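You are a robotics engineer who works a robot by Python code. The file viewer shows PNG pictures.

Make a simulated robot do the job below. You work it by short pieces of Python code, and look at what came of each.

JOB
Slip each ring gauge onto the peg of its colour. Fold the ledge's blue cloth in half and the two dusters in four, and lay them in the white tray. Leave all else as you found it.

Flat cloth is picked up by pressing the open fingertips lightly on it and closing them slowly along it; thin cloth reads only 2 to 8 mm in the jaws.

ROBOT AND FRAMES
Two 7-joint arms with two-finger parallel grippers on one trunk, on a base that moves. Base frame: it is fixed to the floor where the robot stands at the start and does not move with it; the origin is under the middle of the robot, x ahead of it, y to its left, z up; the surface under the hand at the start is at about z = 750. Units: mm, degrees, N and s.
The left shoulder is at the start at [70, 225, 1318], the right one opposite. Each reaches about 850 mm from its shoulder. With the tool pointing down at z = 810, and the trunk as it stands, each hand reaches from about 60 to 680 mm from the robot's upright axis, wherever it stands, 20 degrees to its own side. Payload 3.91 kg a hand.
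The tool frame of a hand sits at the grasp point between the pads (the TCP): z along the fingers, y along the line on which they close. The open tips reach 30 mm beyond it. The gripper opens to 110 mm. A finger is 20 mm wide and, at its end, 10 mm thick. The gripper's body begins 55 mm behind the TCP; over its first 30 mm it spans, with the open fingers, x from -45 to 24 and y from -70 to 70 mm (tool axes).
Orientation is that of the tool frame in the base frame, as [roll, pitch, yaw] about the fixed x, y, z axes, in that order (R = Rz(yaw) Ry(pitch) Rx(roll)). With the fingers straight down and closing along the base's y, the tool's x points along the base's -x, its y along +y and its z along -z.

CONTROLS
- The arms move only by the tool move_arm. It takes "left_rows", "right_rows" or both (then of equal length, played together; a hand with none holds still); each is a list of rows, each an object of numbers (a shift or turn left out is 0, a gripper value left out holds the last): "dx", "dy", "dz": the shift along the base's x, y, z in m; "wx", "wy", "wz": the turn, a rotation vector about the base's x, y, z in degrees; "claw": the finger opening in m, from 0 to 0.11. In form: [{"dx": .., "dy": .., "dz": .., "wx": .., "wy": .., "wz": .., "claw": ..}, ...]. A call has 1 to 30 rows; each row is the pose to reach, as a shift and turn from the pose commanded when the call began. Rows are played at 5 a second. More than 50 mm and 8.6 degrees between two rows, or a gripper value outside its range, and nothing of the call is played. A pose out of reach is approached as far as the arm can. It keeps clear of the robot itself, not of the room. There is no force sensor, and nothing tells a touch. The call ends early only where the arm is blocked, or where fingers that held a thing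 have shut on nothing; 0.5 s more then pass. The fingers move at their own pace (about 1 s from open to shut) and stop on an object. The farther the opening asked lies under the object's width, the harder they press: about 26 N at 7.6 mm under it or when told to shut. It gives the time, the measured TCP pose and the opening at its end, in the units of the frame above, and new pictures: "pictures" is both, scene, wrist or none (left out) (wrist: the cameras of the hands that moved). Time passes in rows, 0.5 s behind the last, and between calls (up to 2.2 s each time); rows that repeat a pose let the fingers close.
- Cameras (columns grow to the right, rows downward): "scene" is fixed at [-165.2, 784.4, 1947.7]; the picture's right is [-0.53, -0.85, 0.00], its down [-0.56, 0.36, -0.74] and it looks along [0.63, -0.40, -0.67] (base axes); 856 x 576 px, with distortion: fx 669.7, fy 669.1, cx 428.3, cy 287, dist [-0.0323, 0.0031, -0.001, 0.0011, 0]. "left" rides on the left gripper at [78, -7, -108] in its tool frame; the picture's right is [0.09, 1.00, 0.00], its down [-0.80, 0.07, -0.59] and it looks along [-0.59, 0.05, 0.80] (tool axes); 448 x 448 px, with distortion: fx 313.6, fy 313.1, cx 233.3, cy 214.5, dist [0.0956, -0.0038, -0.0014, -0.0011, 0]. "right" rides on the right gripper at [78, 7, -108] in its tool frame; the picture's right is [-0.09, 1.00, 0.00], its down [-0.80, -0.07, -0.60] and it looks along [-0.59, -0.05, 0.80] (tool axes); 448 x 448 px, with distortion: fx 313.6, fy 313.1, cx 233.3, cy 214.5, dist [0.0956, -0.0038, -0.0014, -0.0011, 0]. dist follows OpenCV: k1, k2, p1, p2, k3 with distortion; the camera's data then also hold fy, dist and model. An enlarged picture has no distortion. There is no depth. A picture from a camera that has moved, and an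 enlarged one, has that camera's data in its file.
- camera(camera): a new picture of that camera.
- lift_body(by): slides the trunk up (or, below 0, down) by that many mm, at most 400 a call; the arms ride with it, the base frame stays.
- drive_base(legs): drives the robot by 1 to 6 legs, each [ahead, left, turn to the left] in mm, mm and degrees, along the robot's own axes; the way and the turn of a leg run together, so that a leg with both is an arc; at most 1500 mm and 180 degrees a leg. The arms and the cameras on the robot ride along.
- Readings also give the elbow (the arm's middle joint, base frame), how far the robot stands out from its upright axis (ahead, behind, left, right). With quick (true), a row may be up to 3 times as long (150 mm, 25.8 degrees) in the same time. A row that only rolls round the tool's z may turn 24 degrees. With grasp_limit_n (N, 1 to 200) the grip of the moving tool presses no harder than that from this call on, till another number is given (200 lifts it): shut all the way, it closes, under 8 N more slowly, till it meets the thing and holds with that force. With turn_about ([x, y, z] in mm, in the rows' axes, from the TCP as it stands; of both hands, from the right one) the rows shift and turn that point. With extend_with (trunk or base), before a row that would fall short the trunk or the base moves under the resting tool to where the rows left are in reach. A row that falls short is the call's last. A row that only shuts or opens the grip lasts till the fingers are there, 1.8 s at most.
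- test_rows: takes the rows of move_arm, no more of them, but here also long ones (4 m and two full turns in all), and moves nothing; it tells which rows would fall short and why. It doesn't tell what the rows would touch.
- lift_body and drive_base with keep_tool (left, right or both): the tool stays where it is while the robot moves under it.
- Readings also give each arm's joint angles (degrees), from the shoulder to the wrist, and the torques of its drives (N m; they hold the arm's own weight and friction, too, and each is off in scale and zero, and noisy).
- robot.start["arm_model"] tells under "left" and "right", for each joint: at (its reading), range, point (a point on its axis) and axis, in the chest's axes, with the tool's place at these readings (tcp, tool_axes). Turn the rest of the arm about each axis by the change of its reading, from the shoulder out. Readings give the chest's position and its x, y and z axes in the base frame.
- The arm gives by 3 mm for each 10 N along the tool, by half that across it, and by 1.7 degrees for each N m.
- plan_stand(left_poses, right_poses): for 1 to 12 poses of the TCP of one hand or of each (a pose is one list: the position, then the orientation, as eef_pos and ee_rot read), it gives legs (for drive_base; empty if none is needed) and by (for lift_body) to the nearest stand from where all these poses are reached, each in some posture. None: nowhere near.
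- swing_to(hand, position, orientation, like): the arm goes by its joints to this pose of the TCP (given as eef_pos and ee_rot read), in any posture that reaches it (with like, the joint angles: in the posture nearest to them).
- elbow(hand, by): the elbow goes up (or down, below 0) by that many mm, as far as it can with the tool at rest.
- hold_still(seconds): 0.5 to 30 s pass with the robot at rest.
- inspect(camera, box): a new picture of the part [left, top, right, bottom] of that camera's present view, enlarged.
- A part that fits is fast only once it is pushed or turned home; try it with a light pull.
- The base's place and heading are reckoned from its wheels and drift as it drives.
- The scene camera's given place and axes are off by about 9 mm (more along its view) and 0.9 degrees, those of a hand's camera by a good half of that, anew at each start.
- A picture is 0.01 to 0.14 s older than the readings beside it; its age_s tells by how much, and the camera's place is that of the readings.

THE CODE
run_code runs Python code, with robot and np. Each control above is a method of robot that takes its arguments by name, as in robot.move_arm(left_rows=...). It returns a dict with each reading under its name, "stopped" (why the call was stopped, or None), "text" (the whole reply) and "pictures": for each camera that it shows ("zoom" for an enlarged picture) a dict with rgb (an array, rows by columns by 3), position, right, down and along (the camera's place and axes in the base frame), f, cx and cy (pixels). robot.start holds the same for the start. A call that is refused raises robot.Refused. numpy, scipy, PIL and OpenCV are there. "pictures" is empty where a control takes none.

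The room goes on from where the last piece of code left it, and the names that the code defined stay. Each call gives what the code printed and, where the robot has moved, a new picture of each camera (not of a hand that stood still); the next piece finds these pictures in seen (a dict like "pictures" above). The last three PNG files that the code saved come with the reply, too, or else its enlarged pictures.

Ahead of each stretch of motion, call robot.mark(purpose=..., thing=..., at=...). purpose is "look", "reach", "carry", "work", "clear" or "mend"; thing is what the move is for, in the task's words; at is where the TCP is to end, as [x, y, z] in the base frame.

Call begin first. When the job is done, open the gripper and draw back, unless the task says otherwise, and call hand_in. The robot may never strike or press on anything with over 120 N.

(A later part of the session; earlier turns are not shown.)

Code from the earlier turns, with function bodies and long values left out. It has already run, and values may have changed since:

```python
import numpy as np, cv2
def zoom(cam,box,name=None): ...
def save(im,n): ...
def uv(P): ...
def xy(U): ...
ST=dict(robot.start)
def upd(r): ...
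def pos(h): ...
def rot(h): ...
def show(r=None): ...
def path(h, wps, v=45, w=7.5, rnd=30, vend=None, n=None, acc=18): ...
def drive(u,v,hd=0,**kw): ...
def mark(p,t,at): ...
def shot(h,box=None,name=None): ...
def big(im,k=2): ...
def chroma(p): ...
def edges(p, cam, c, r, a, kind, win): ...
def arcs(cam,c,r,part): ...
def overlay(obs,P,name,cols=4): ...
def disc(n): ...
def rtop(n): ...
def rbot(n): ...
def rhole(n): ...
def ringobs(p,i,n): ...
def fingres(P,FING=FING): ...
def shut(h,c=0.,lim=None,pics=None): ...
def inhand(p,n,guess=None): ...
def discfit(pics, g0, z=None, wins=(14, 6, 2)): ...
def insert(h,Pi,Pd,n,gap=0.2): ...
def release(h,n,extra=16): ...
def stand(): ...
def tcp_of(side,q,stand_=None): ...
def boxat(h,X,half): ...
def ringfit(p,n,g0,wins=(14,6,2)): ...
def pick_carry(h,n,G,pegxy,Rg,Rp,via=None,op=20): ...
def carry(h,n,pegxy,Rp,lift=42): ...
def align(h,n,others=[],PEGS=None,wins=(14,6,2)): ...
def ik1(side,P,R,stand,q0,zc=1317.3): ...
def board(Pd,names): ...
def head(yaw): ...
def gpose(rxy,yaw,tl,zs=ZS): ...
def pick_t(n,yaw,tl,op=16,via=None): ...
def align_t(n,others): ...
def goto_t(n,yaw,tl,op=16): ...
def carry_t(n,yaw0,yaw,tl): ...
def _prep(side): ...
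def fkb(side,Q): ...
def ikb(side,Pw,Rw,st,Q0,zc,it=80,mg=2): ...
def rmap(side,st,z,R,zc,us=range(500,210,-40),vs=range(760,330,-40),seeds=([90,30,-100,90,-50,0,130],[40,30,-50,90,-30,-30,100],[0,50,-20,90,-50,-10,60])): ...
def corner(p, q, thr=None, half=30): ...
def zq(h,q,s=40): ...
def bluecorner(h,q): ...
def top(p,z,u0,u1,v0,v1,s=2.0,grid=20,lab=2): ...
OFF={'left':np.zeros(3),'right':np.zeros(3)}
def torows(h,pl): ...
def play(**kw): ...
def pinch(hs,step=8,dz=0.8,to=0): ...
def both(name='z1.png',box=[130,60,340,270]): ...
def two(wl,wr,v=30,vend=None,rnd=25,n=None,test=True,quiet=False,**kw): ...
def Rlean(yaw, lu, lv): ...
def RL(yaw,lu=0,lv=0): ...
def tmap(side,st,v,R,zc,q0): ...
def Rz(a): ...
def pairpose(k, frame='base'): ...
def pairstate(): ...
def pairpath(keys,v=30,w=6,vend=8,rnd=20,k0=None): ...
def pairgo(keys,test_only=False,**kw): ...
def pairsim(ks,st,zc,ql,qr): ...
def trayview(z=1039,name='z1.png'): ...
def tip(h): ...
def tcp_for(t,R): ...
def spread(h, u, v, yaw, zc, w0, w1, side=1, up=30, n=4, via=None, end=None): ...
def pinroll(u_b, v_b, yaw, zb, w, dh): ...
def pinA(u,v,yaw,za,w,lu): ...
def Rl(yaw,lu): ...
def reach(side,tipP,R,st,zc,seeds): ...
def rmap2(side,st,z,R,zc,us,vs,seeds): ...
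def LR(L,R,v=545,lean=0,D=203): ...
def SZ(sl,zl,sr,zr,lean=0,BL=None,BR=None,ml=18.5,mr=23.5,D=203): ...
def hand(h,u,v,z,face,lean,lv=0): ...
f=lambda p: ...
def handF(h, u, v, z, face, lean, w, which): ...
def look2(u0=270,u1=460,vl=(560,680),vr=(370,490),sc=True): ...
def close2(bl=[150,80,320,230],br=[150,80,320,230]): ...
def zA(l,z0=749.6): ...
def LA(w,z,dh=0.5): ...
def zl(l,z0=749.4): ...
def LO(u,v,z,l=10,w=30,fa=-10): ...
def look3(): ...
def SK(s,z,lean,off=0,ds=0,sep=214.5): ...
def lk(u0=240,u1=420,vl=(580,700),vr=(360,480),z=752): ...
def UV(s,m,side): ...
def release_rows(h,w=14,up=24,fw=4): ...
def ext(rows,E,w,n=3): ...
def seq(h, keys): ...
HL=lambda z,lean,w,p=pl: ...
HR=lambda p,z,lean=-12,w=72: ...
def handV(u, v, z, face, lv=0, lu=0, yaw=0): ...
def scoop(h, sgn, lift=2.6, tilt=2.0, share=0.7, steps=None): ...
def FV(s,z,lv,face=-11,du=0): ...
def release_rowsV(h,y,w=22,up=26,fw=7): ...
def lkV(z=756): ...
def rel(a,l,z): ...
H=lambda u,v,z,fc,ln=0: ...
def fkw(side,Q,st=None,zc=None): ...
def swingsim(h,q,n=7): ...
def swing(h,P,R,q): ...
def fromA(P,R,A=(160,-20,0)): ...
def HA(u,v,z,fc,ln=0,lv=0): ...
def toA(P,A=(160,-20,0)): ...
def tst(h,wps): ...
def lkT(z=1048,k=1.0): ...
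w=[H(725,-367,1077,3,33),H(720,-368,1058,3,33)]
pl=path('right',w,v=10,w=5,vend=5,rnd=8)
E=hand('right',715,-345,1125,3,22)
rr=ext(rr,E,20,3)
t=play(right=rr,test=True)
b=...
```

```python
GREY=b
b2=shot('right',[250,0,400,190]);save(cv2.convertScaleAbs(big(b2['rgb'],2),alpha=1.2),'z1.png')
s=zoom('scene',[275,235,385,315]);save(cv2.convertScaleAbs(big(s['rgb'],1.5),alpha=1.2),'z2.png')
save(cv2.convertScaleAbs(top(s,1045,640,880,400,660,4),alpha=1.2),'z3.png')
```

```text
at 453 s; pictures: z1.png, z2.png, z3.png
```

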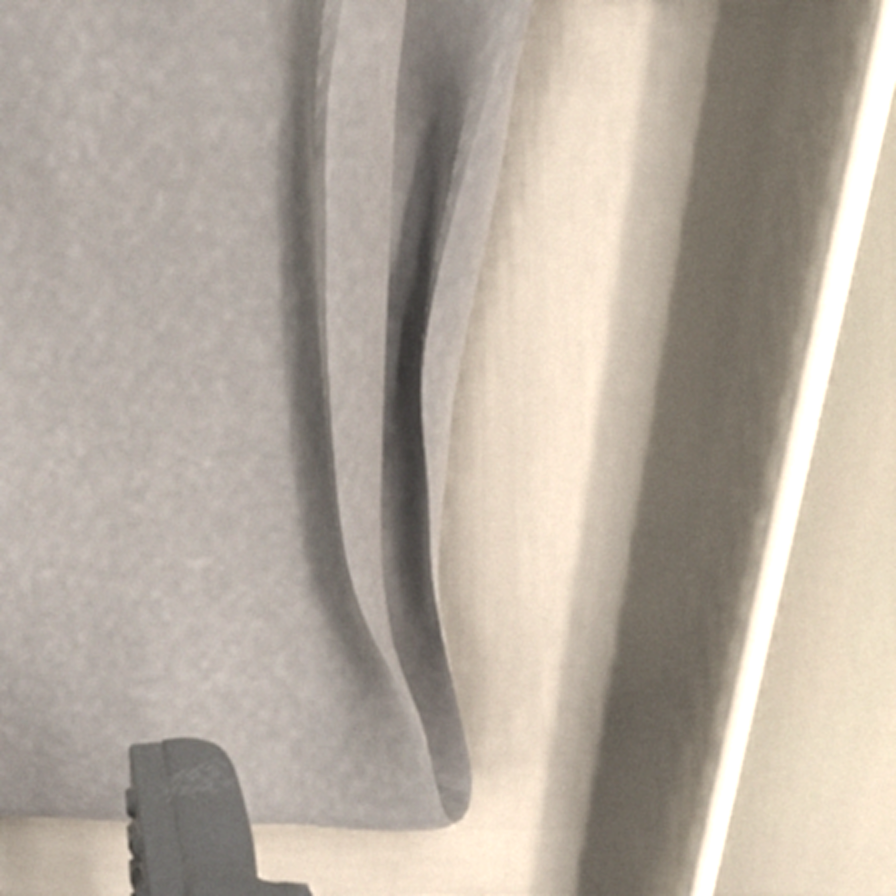

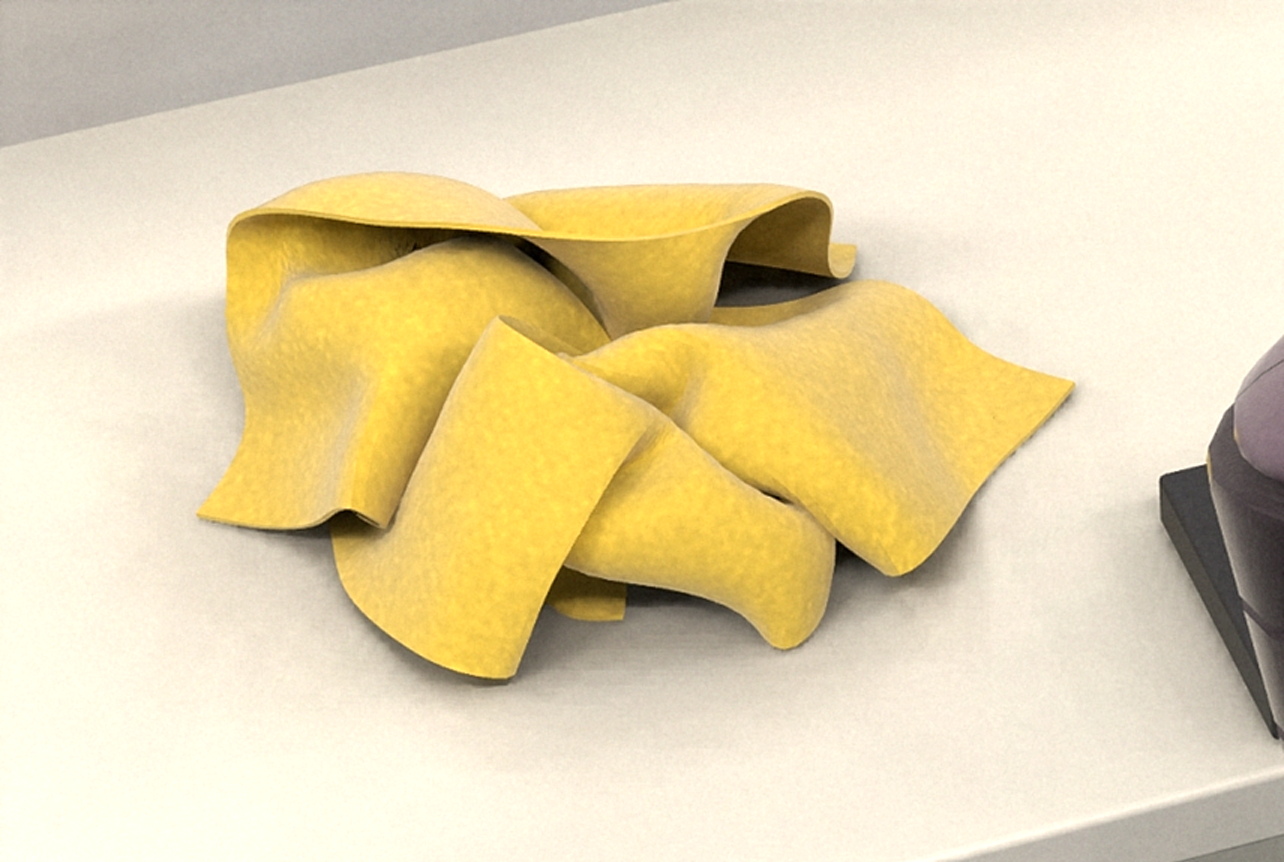

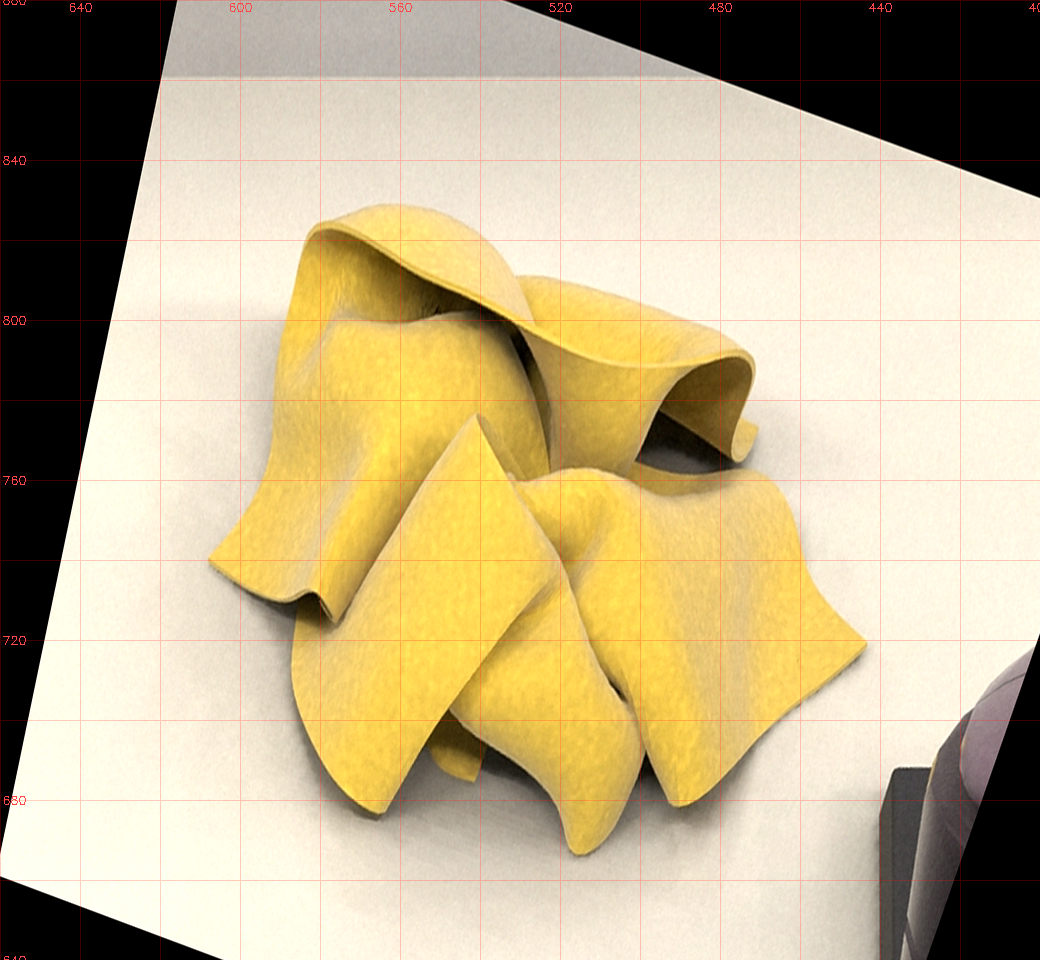

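```python
st=ST['robot x, y, heading'];zc=ST['chest position'][2];print(ST['right_joint angles'])
cands=[]
for tgt in [(715,-365,1125,3,0),(700,-380,1150,3,10),(680,-380,1180,3,25),(700,-370,1140,3,35)]:
  P,R=hand('right',*tgt)
  for seed in [[43,64,-45,102,-74,-27,20],[93,69,-107,105,-57,-14,30]]:
    e,Q,J=ikb('right',[P],R,st,seed,zc,mg=7);q=Q[0];print(len(cands),tgt,round(e[0],1),q.round(0),'elbow',uv(J[0,3]).round(0));print('   ',[x[:2] for x in swingsim('right',q,7)]);cands.append((P,R,q))
```

```text
[18.2, 11.9, 3.3, 109.0, 41.3, -110.2, -134.1]
0 (715, -365, 1125, 3, 0) 0.0 [ 113.   48. -123.   80.  -77.   17.   27.] elbow [ 445. -453. 1472.]
    [((715, -342, 1126), 22), ((841, -273, 1256), 50), ((898, -135, 1352), 74), ((896, -23, 1329), 76), ((873, -40, 1218), 56), ((822, -191, 1130), 27), ((715, -365, 1125), 0)]
1 (715, -365, 1125, 3, 0) 0.0 [ 113.   48. -124.   80.  -77.   18.   28.] elbow [ 445. -452. 1473.]
    [((715, -342, 1126), 22), ((841, -272, 1257), 50), ((898, -133, 1353), 74), ((895, -20, 1329), 76), ((872, -38, 1218), 56), ((822, -190, 1130), 27), ((715, -365, 1125), 0)]
2 (700, -380, 1150, 3, 10) 0.0 [ 119.   62. -122.   95.  -75.    8.   30.] elbow [ 387. -498. 1466.]
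    [((715, -342, 1126), 22), ((834, -286, 1281), 52), ((882, -166, 1396), 78), ((883, -70, 1390), 82), ((870, -92, 1292), 64), ((820, -229, 1195), 37), ((700, -380, 1150), 9)]
3 (700, -380, 1150, 3, 10) 0.0 [ 115.   63. -116.   95.  -77.    6.   29.] elbow [ 388. -500. 1457.]
    [((715, -342, 1126), 22), ((832, -293, 1276), 51), ((883, -180, 1389), 77), ((887, -87, 1386), 81), ((874, -105, 1292), 64), ((821, -235, 1196), 38), ((700, -380, 1150), 9)]
4 (680, -380, 1180, 3, 25) 0.0 [ 92.  80. -83. 113. -77.  -8.  29.] elbow [ 316. -535. 1404.]
    [((715, -342, 1126), 22), ((809, -343, 1270), 50), ((856, -279, 1390), 75), ((865, -208, 1417), 84), ((850, -200, 1354), 73), ((795, -276, 1258), 51), ((680, -380, 1180), 24)]
5 (680, -380, 1180, 3, 25) 0.0 [107.  80. -99. 113. -75.  -7.  30.] elbow [ 314. -535. 1416.]
    [((715, -342, 1126), 22), ((816, -325, 1287), 52), ((857, -246, 1414), 78), ((861, -171, 1435), 86), ((848, -179, 1363), 74), ((796, -273, 1263), 51), ((680, -380, 1180), 24)]
6 (700, -370, 1140, 3, 35) 0.0 [ 38.  82. -38. 117. -62. -21.  22.] elbow [ 292. -538. 1366.]
    [((715, -342, 1126), 22), ((771, -395, 1205), 41), ((817, -392, 1283), 62), ((842, -351, 1316), 74), ((836, -314, 1288), 71), ((791, -317, 1215), 57), ((700, -370, 1140), 34)]
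7 (700, -370, 1140, 3, 35) 0.0 [  99.   85. -103.  117.  -55.  -18.   25.] elbow [ 294. -540. 1402.]
    [((715, -342, 1126), 22), ((806, -326, 1273), 49), ((847, -260, 1386), 75), ((855, -197, 1406), 85), ((846, -201, 1341), 77), ((802, -278, 1239), 58), ((700, -370, 1140), 34)]
at 453 s; pictures: none, as the robot has not moved
```

```python
H3=lambda u,v,z,fc,ln,lv=0,c=None:(*hand('right',u,v,z,fc,ln,lv),c)
w=[H3(730,-385,1112,3,44,-12)]
pl=path('right',w,v=25,w=7,vend=12);t=play(right=pl,test=True)
if 'every row' in t['text']:
    mark('reach','grey duster (smooth its edge)',H3(720,-375,1052,3,0)[0])
    play(right=pl)
    q=np.array(ST['right_joint angles']);p,Rr,JJ=fkw('right',q);S,E,W=[uv(JJ[0,i]) for i in(1,3,4)]
    d=(W-S)[:2];e=(E-S)[:2];print('side (neg=outward)',(d[0]*e[1]-d[1]*e[0])/np.linalg.norm(d))
```

```text
5 rows: every row is in reach
left uvz [ 502.3  266.7 1010.4] rpy [179.9   0.2 148.2] w 33.5 q [ 50.  71. -72. 122. -79. -21. 114.] el [ 322.  485. 1330.]
right uvz [ 709.  -379.2 1133.7] rpy [-135.5   -8.4 -105. ] w 20.0 q [   5.   -6.   20.  119.    5.  -76. -115.] el [ 282. -220. 1103.]
t 454.7 base uv [167.8 -17.7] 0.9 chest z 1399.3 stopped None
side (neg=outward) 34.3317856560569
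at 455 s; pictures: scene, right
```

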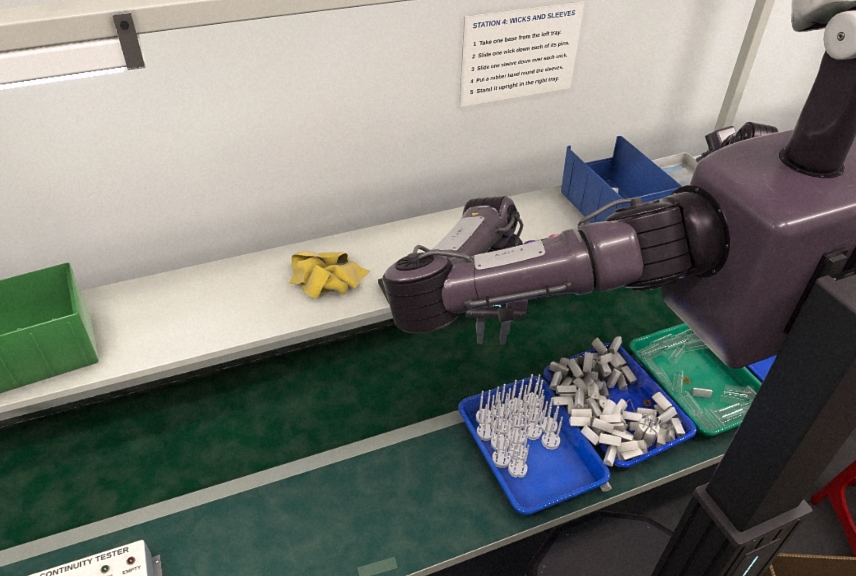

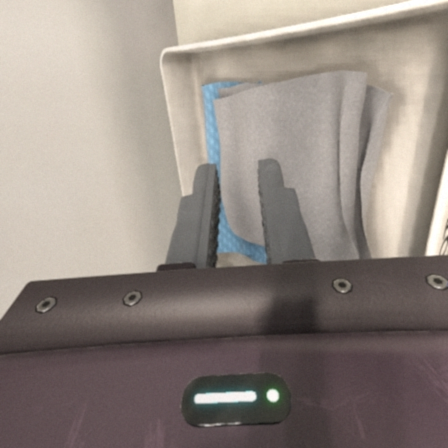

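```python
cands=[]
for tgt in [(730,-385,1112,3,44,-12),(715,-375,1112,3,30,0),(715,-375,1112,3,15,0)]:
  P,R=hand('right',*tgt)
  for seed in [[5,25,-5,119,-60,-60,-40],[15,55,-20,119,-60,-35,0],[43,70,-45,112,-65,-27,20]]:
    e,Q,J=ikb('right',[P],R,st,seed,zc,mg=7);q=Q[0];print(len(cands),tgt,round(e[0],1),q.round(0),'elbow',uv(J[0,3]).round(0));print('   ',[x[:2] for x in swingsim('right',q,7)]);cands.append((P,R,q))
```

```text
0 (730, -385, 1112, 3, 44, -12) 0.0 [  3.  29.  15. 115. -59. -65. -29.] elbow [ 276. -392. 1140.]
    [((730, -382, 1115), 45), ((742, -386, 1129), 48), ((751, -386, 1138), 49), ((754, -382, 1140), 50), ((752, -380, 1136), 50), ((744, -380, 1126), 48), ((730, -385, 1112), 45)]
1 (730, -385, 1112, 3, 44, -12) 0.0 [ 10.  66. -12. 115. -53. -48.   6.] elbow [ 287. -515. 1278.]
    [((730, -382, 1115), 45), ((764, -382, 1165), 53), ((785, -366, 1195), 59), ((794, -345, 1201), 61), ((788, -335, 1183), 59), ((767, -346, 1149), 53), ((730, -385, 1112), 45)]
2 (730, -385, 1112, 3, 44, -12) 0.0 [ 37.  78. -47. 116. -47. -42.  17.] elbow [ 303. -533. 1346.]
    [((730, -382, 1115), 45), ((790, -345, 1210), 59), ((818, -289, 1264), 68), ((823, -245, 1267), 70), ((811, -240, 1226), 65), ((783, -288, 1166), 56), ((730, -385, 1112), 45)]
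3 (715, -375, 1112, 3, 30, 0) 0.0 [ 26.  65. -17. 106. -77. -29.  14.] elbow [ 323. -510. 1287.]
    [((730, -382, 1115), 45), ((786, -365, 1184), 57), ((818, -326, 1225), 65), ((827, -289, 1229), 65), ((813, -278, 1198), 58), ((776, -307, 1151), 46), ((715, -375, 1112), 29)]
4 (715, -375, 1112, 3, 30, 0) 0.0 [ 26.  65. -17. 106. -77. -29.  14.] elbow [ 323. -510. 1287.]
    [((730, -382, 1115), 45), ((786, -365, 1184), 57), ((818, -326, 1225), 65), ((827, -289, 1229), 65), ((813, -278, 1198), 58), ((776, -307, 1151), 46), ((715, -375, 1112), 29)]
5 (715, -375, 1112, 3, 30, 0) 0.0 [ 44.  75. -43. 108. -67. -22.  19.] elbow [ 321. -528. 1343.]
    [((730, -382, 1115), 45), ((803, -339, 1220), 62), ((837, -271, 1280), 72), ((840, -216, 1280), 72), ((822, -210, 1231), 63), ((784, -268, 1164), 47), ((715, -375, 1112), 29)]
6 (715, -375, 1112, 3, 15, 0) 0.0 [ 88.  66. -88.  94. -77.  -7.  25.] elbow [ 384. -508. 1395.]
    [((730, -382, 1115), 45), ((837, -260, 1274), 68), ((854, -120, 1353), 79), ((837, -42, 1324), 74), ((823, -75, 1235), 57), ((794, -209, 1154), 35), ((715, -375, 1112), 14)]
7 (715, -375, 1112, 3, 15, 0) 0.0 [ 88.  66. -88.  94. -77.  -7.  25.] elbow [ 384. -508. 1396.]
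    [((730, -382, 1115), 45), ((837, -259, 1274), 68), ((854, -120, 1353), 79), ((837, -41, 1324), 74), ((822, -75, 1235), 57), ((794, -209, 1154), 35), ((715, -375, 1112), 14)]
8 (715, -375, 1112, 3, 15, 0) 0.0 [ 88.  66. -88.  94. -77.  -7.  25.] elbow [ 384. -508. 1396.]
    [((730, -382, 1115), 45), ((837, -259, 1274), 68), ((854, -120, 1353), 79), ((837, -41, 1324), 74), ((822, -75, 1235), 57), ((794, -209, 1154), 35), ((715, -375, 1112), 14)]
at 455 s; pictures: none, as the robot has not moved
```

```python
if swing('right',*cands[0]):
    q=np.array(ST['right_joint angles']);p,Rr,JJ=fkw('right',q);S,E,W=[uv(JJ[0,i]) for i in(1,3,4)]
    d=(W-S)[:2];e=(E-S)[:2];sd=(d[0]*e[1]-d[1]*e[0])/np.linalg.norm(d);print('side',sd)
    if sd<-30:
        r=upd(robot.elbow(hand='right',by=270));print(r['stopped'],[l for l in r['text'].split('\n') if 'reach' in l]);show()
        pl=path('right',[H3(712,-375,1100,3,0,0,20)],v=25,w=8,vend=10);t=play(right=pl,test=True)
        if 'every row' in t['text']:
            play(right=pl)
            b=shot('right',[40,0,360,280]);save(cv2.convertScaleAbs(big(b['rgb'],2),alpha=1.0),'z1.png')
            save(top(b,1050,630,870,-470,-230,4),'z3.png')
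```

```text
None
left uvz [ 502.3  265.9 1010.6] rpy [179.9   0.1 148.2] w 33.5 q [ 50.  71. -72. 122. -79. -21. 114.] el [ 322.  485. 1330.]
right uvz [ 709.5 -379.9 1132. ] rpy [-135.4   -8.8 -105.1] w 20.0 q [  3.  37.  11. 115. -60. -61. -19.] el [ 272. -427. 1164.]
t 457.3 base uv [167.8 -17.7] 0.9 chest z 1399.6 stopped None
side -144.0030508869153
None ['right hand out of reach, approached as far as the arm can: row 1']
left uvz [ 502.4  265.6 1010.6] rpy [179.9   0.1 148.2] w 33.5 q [ 50.  71. -72. 122. -79. -21. 114.] el [ 322.  485. 1330.]
right uvz [ 709.3 -380.1 1132.1] rpy [-135.3   -8.8 -105. ] w 20.0 q [  87.   80. -101.  117.  -42.  -39.   23.] el [ 313. -536. 1391.]
t 460.5 base uv [167.8 -17.7] 0.9 chest z 1398.8 stopped None
7 rows: every row is in reach
left uvz [ 502.5  265.9 1010.6] rpy [179.9   0.1 148.2] w 33.5 q [ 50.  71. -72. 122. -79. -21. 114.] el [ 321.  485. 1331.]
right uvz [ 712.6 -374.7 1130.9] rpy [179.8   0.  -97.4] w 20.0 q [ 101.   52. -108.   78.  -82.    9.   24.] el [ 438. -466. 1433.]
t 462.4 base uv [167.8 -17.7] 0.9 chest z 1399.7 stopped None
at 462 s; pictures: scene, right, z1.png, z3.png
```

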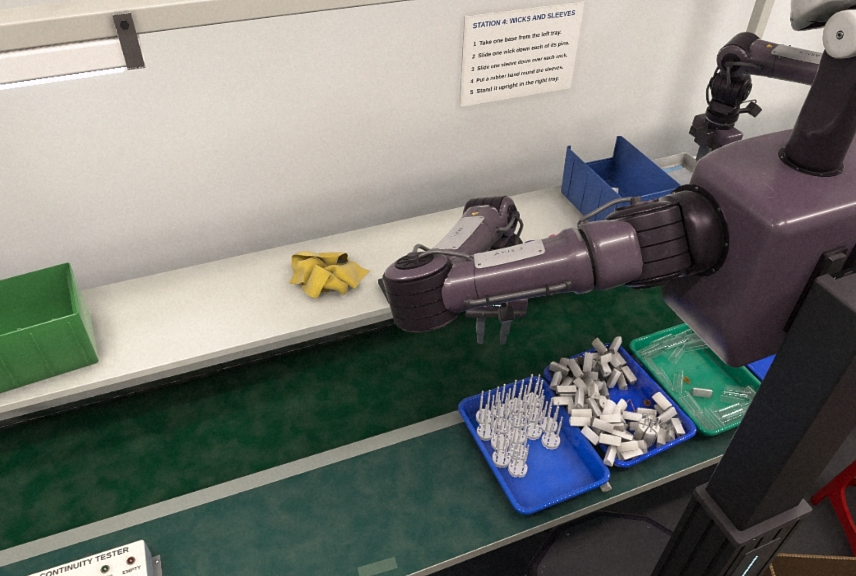

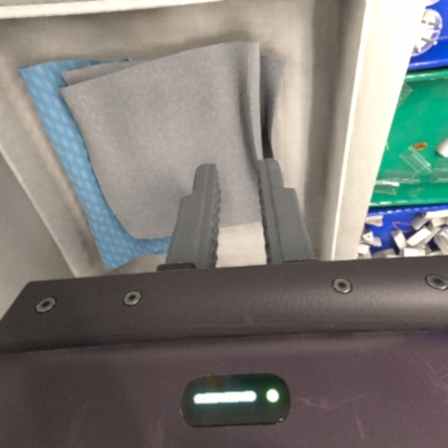

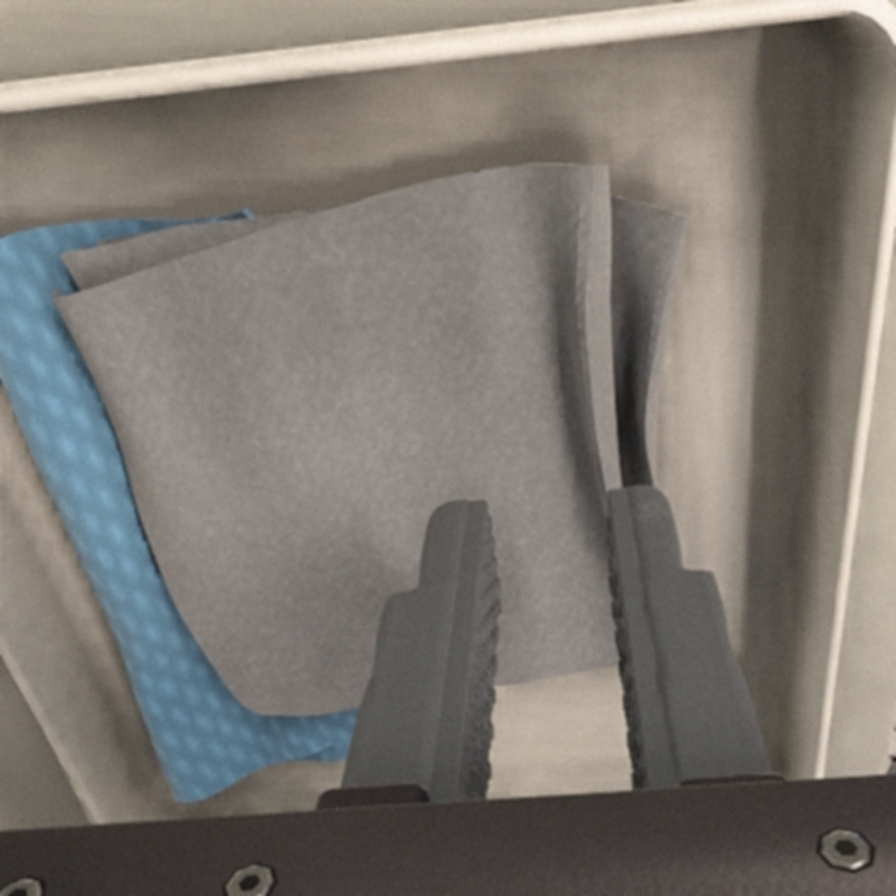

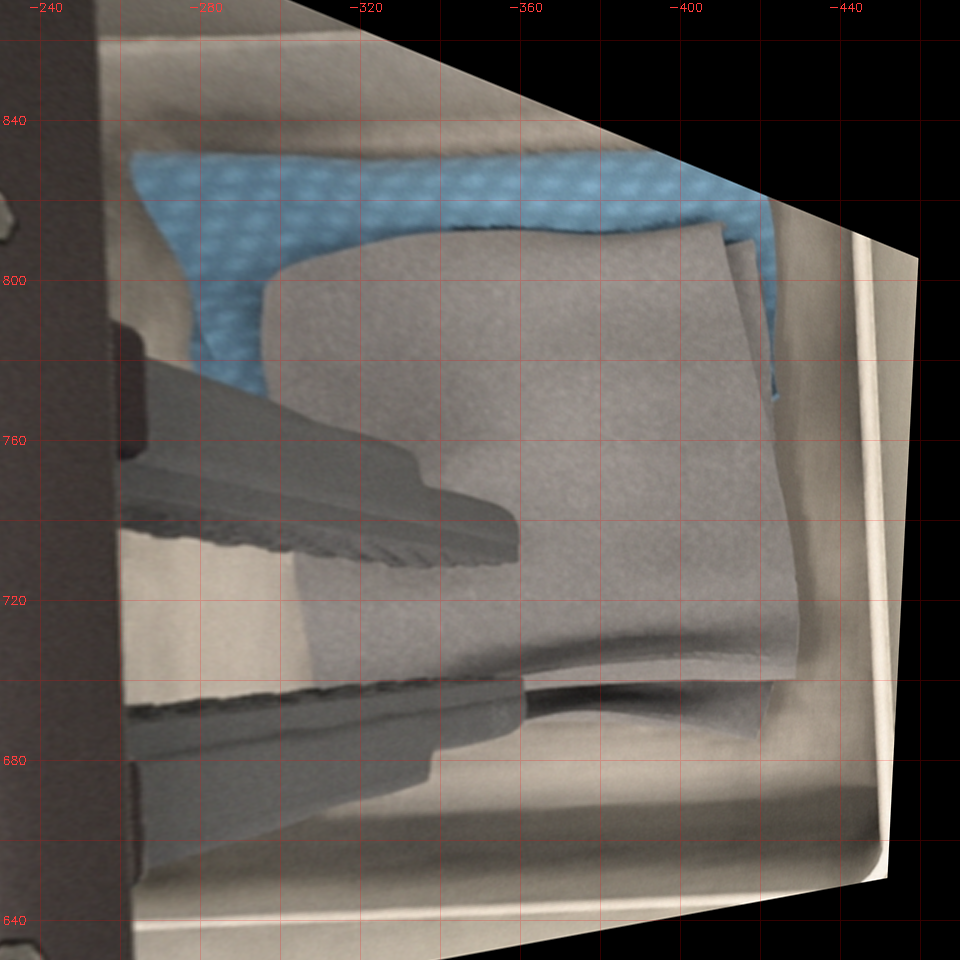

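```python
HR=lambda z,lean,w,p=(744,-384):handF('right',*p,z,3,lean,w,1)
kr=[(HR(1068,-3,20),3),(HR(1052,-3,20),1),(HR(1043.8,-3,20),2),(HR(1043.8,-3.2,52),5),(HR(1044.0,-0.5,52),1),(HR(1056,-1,52),2),(hand('right',715,-365,1110,3,0)+(52,),3)]
rr=seq('right',kr);t=play(right=rr,test=True)
if 'every row' in t['text']:
    mark('work','grey duster (smooth its edge)',HR(1044,-3,52)[0])
    play(right=rr)
    b=shot('right',[40,0,360,280]);save(cv2.convertScaleAbs(big(b['rgb'],2),alpha=1.0),'z1.png')
    save(top(b,1050,630,870,-470,-230,4),'z3.png');GREY=b
```

```text
17 rows: every row is in reach
left uvz [ 502.4  266.3 1010.5] rpy [179.9   0.1 148.2] w 33.5 q [ 50.  71. -72. 122. -79. -21. 114.] el [ 321.  485. 1331.]
right uvz [ 714.5 -364.7 1139.9] rpy [179.8  -0.2 -96.4] w 52.0 q [ 109.   49. -120.   80.  -77.   15.   27.] el [ 442. -457. 1460.]
t 466.1 base uv [167.8 -17.7] 0.9 chest z 1399.6 stopped None
at 466 s; pictures: scene, right, z1.png, z3.png
```

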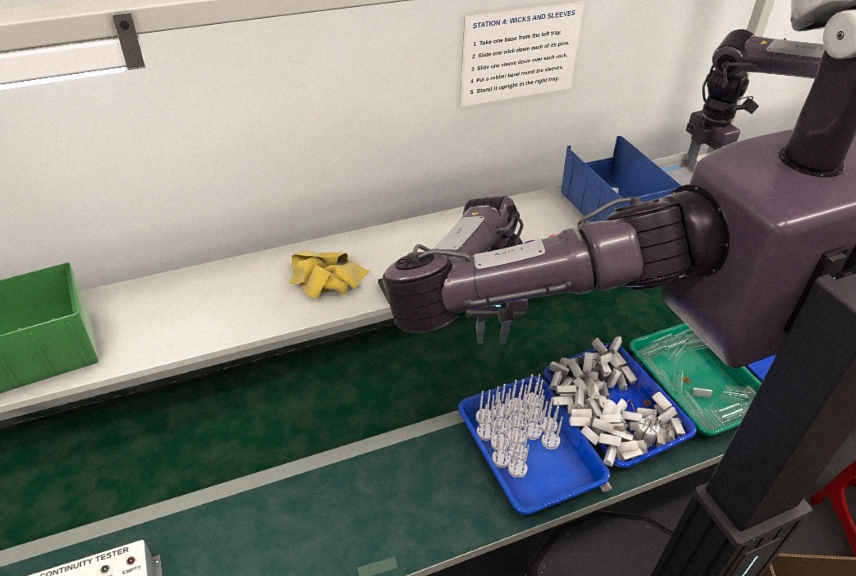

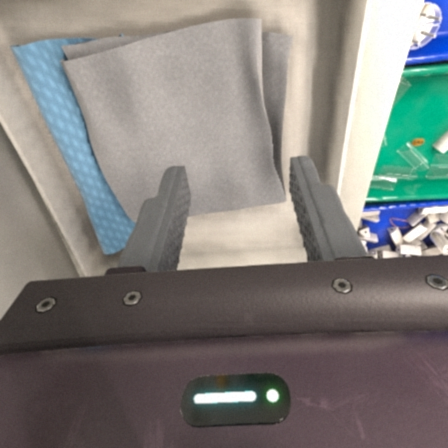

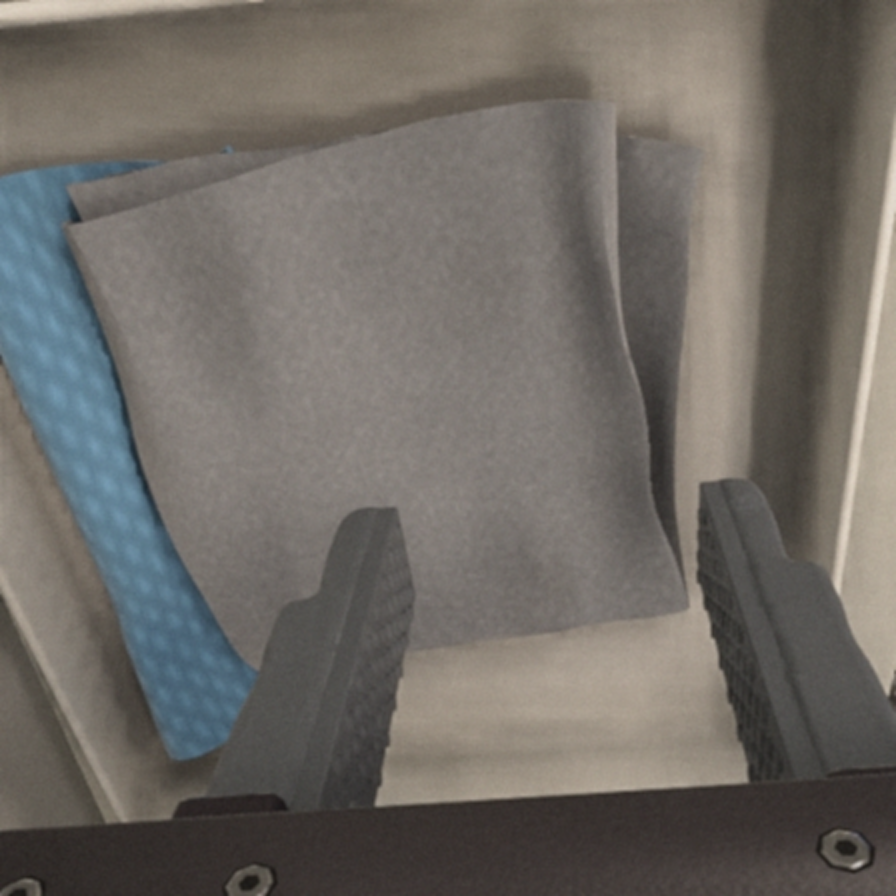

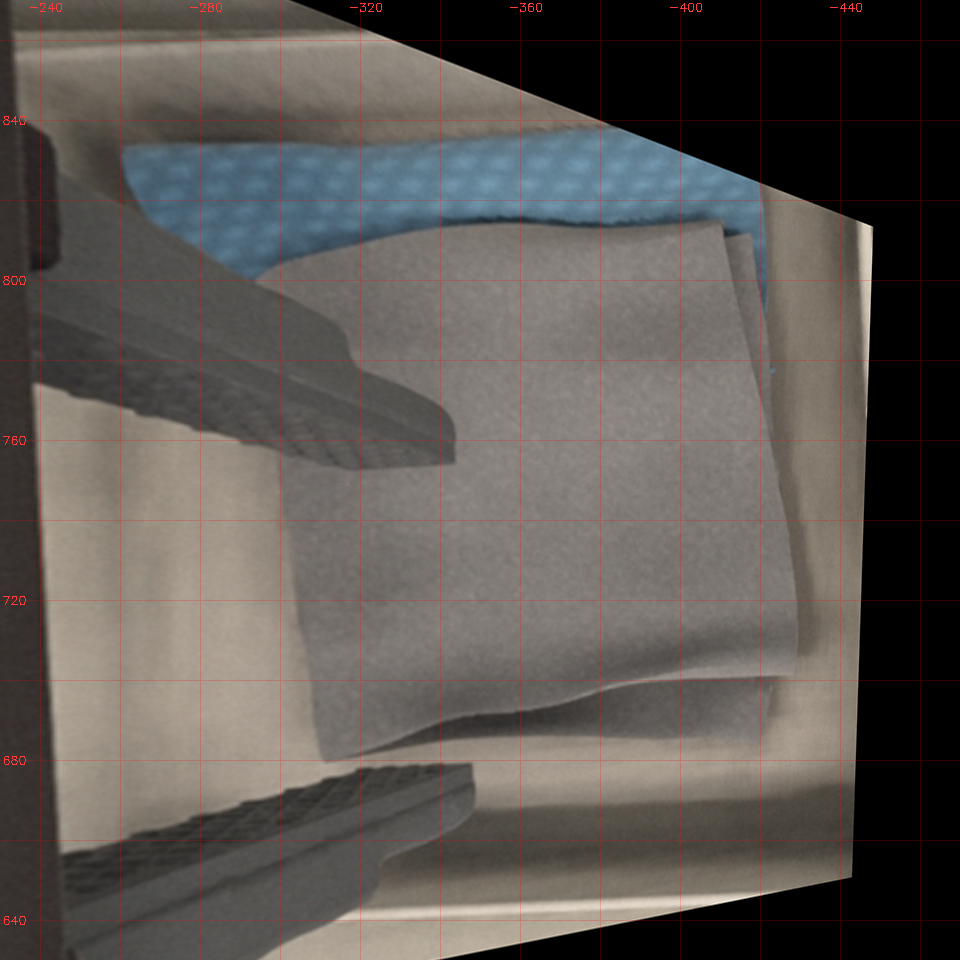

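```python
Tp=uv(rel(572,-166,1205));print(Tp)
w=[H3(718,-345,1185,3,3,0,None),H3(Tp[0],Tp[1],1205,4,6,0,30)]
pl=path('right',w,v=40,vend=10,rnd=35);pl=[(p,R,30.) for p,R,c in pl];t=play(right=pl,test=True)
if 'every row' in t['text']:
    mark('reach','yellow duster (corner)',xy([718,461,1070]))
    play(right=pl,quiet=True);print(tip('right'))
    drive(158,234,38)
    b=shot('right');save(big(b['rgb'],2),'z1.png')
    save(top(b,1040,620,880,380,660,3.5),'z3.png')
```

```text
[ 742.3 -174.7 1205. ]
8 rows: every row is in reach
[ 742.2 -174.9 1205.1]
left uvz [ 245.4  666.4 1010.1] rpy [-180.     0.2 -174.6] w 33.5 q [ 50.  71. -72. 122. -78. -21. 114.] el [ -31.  729. 1331.]
right uvz [ 701.   457.6 1235.3] rpy [-173.7    0.1  -58.7] w 30.0 q [ 120.   28. -118.   85.  -75.   23.   52.] el [ 610.  151. 1530.]
t 471.6 base uv [151.9 235.6] 38.2 chest z 1399.9 stopped None
at 472 s; pictures: scene, right, left, z1.png, z3.png
```

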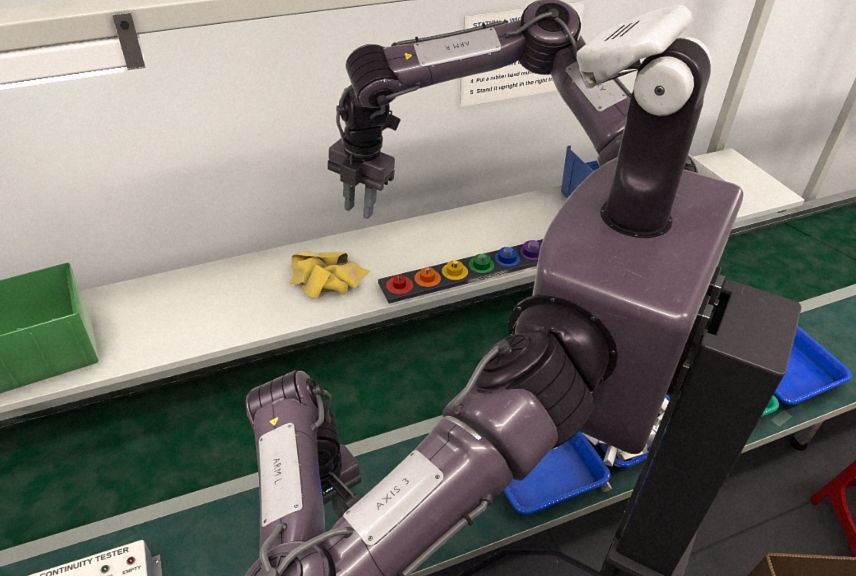

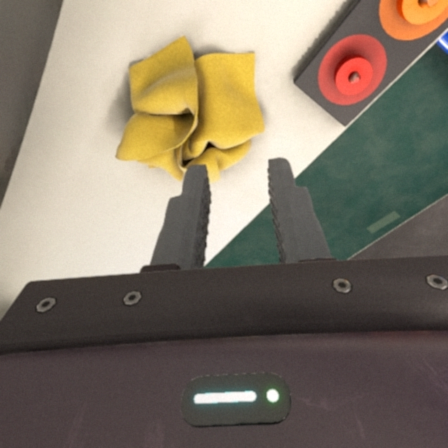

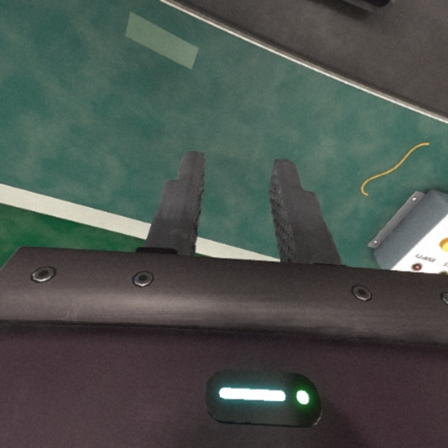

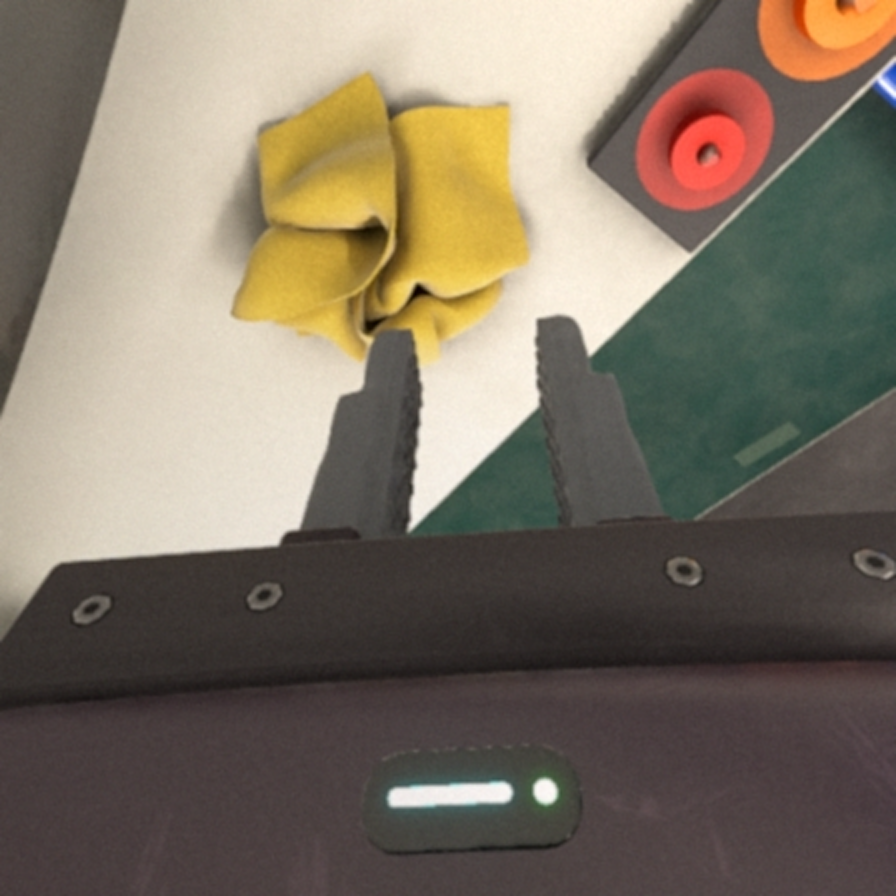

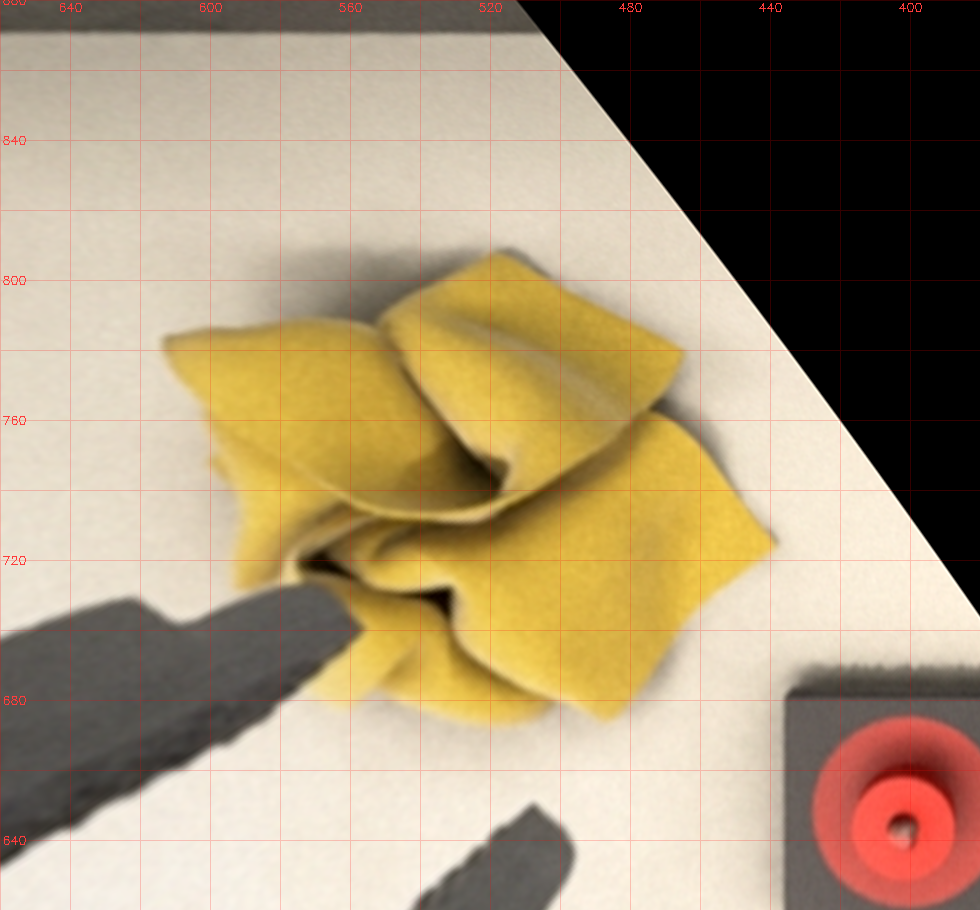

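```python
w=[H3(724.5,456,1075,39,0,0,None)]
pl=path('right',w,v=36,vend=8);t=play(right=pl,test=True)
if 'every row' in t['text']:
    play(right=pl)
    b=shot('right',[110,40,350,260]);save(big(b['rgb'],2),'z1.png')
    save(top(b,1039,670,790,410,530,7),'z3.png')
    s=zoom('scene',[320,235,400,305]);save(cv2.convertScaleAbs(big(s['rgb'],1.3),alpha=1.1),'z2.png')
```

```text
6 rows: every row is in reach
left uvz [ 246.2  665.6 1010.3] rpy [ 179.9    0.2 -174.7] w 33.5 q [ 50.  71. -72. 122. -78. -21. 113.] el [ -31.  729. 1332.]
right uvz [ 724.9  455.1 1104.7] rpy [179.9  -0.2 -60.8] w 30.0 q [ 105.   22. -124.   72.  -67.   22.   49.] el [ 623.  193. 1464.]
t 473.2 base uv [151.9 235.6] 38.2 chest z 1400.9 stopped None
at 473 s; pictures: scene, right, z1.png, z3.png, z2.png
```

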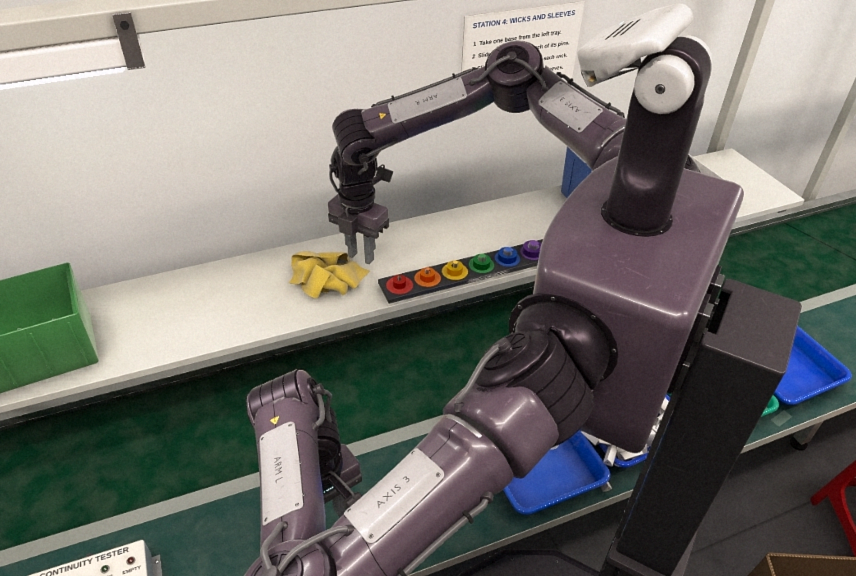

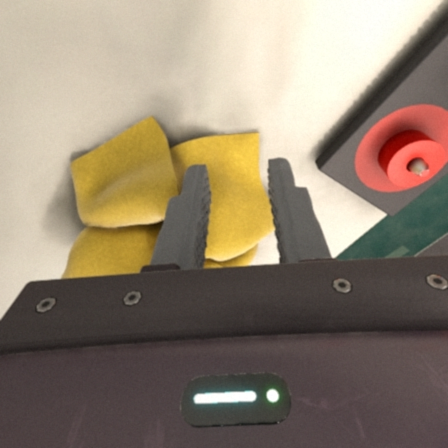

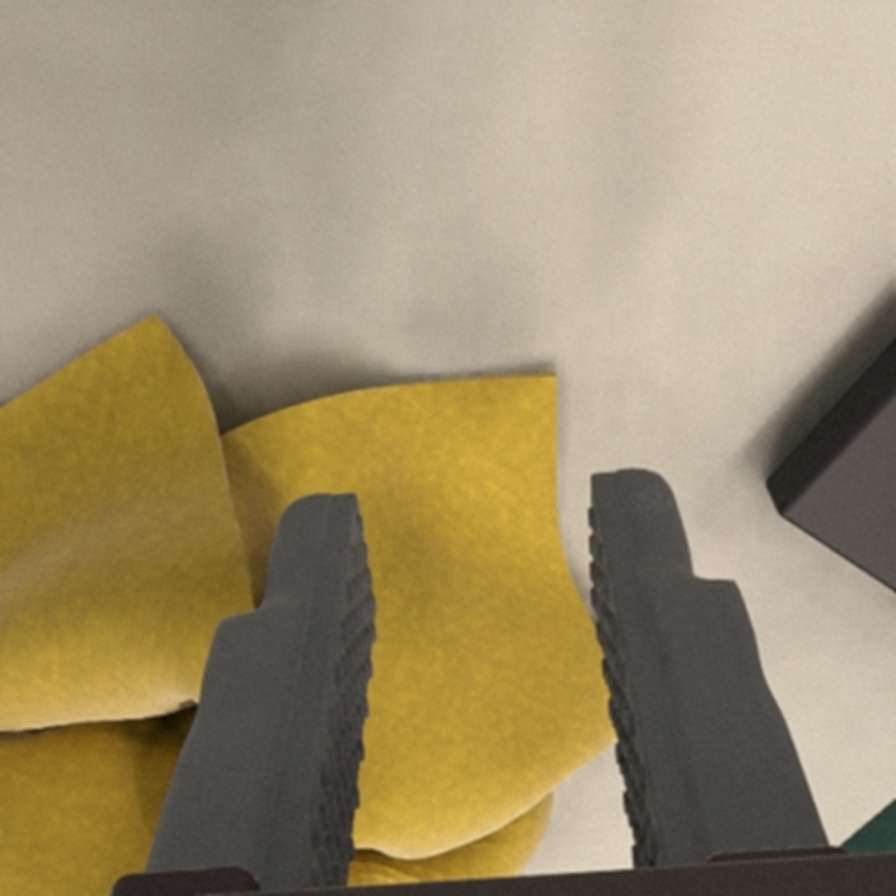

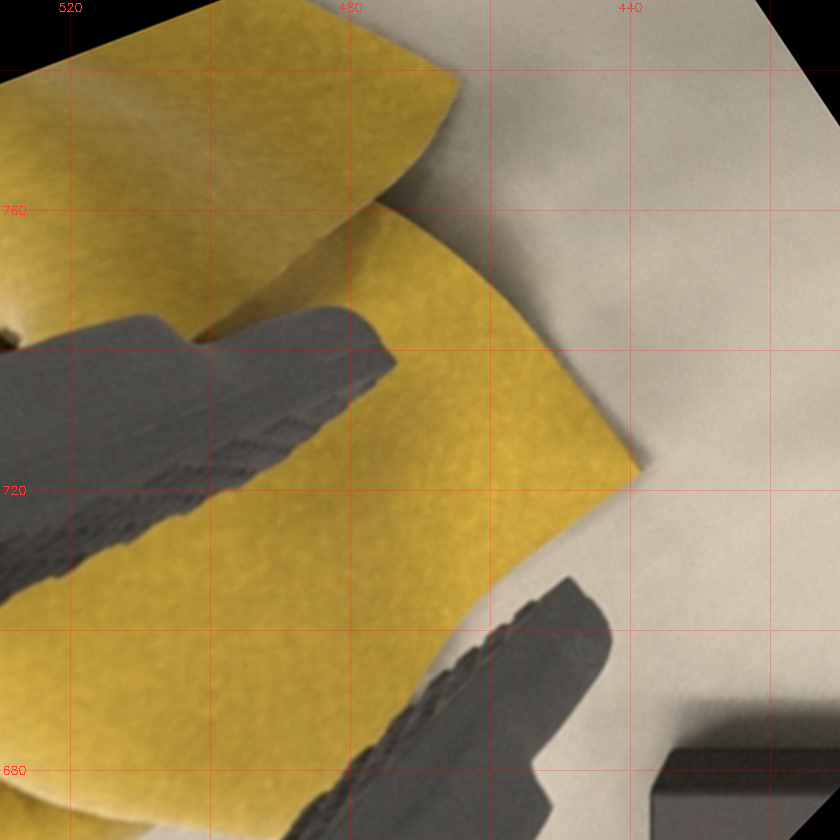

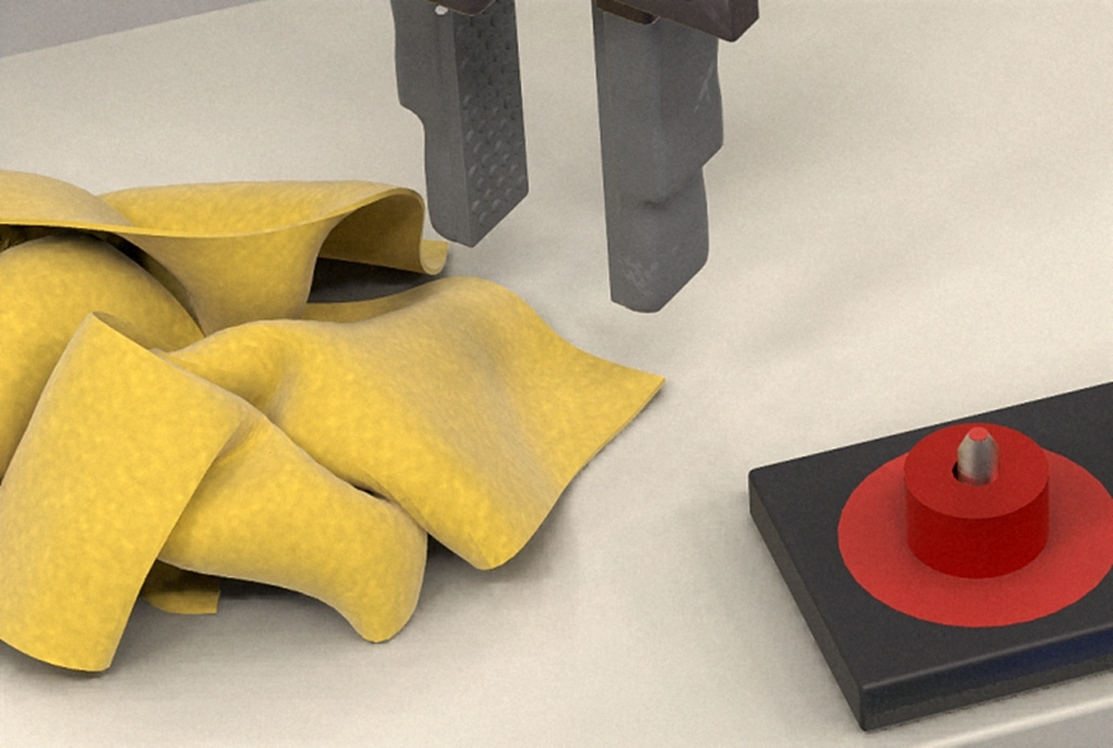

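```python
G,RG=hand('right',723.5,456,1037.6,37,1.5)
pl=path('right',[(G+[0,0,10],RG,None),(G,None,None)],v=12,vend=3,rnd=5)
play(right=pl);OFF['right']=np.array([0,0,G[2]-pos('right')[2]]);print(tip('right'),OFF)
b=shot('right',[150,90,330,240]);save(big(b['rgb'],2),'z1.png')
s=zoom('scene',[335,245,395,298]);save(cv2.convertScaleAbs(big(s['rgb'],1.3),alpha=1.1),'z2.png')
```

```text
left uvz [ 245.3  665.3 1010.6] rpy [ 179.9    0.2 -174.6] w 33.5 q [ 50.  71. -72. 122. -78. -21. 113.] el [ -31.  729. 1332.]
right uvz [ 722.9  455.2 1070.4] rpy [-178.5    0.3  -63. ] w 30.0 q [ 101.   23. -124.   72.  -63.   17.   52.] el [ 628.  192. 1443.]
t 474.3 base uv [151.9 235.6] 38.2 chest z 1401.0 stopped None
[ 723.4  455.8 1040.4] {'left': array([0., 0., 0.]), 'right': array([ 0. ,  0. , -2.8])}
at 474 s; pictures: scene, right, z1.png, z2.png
```

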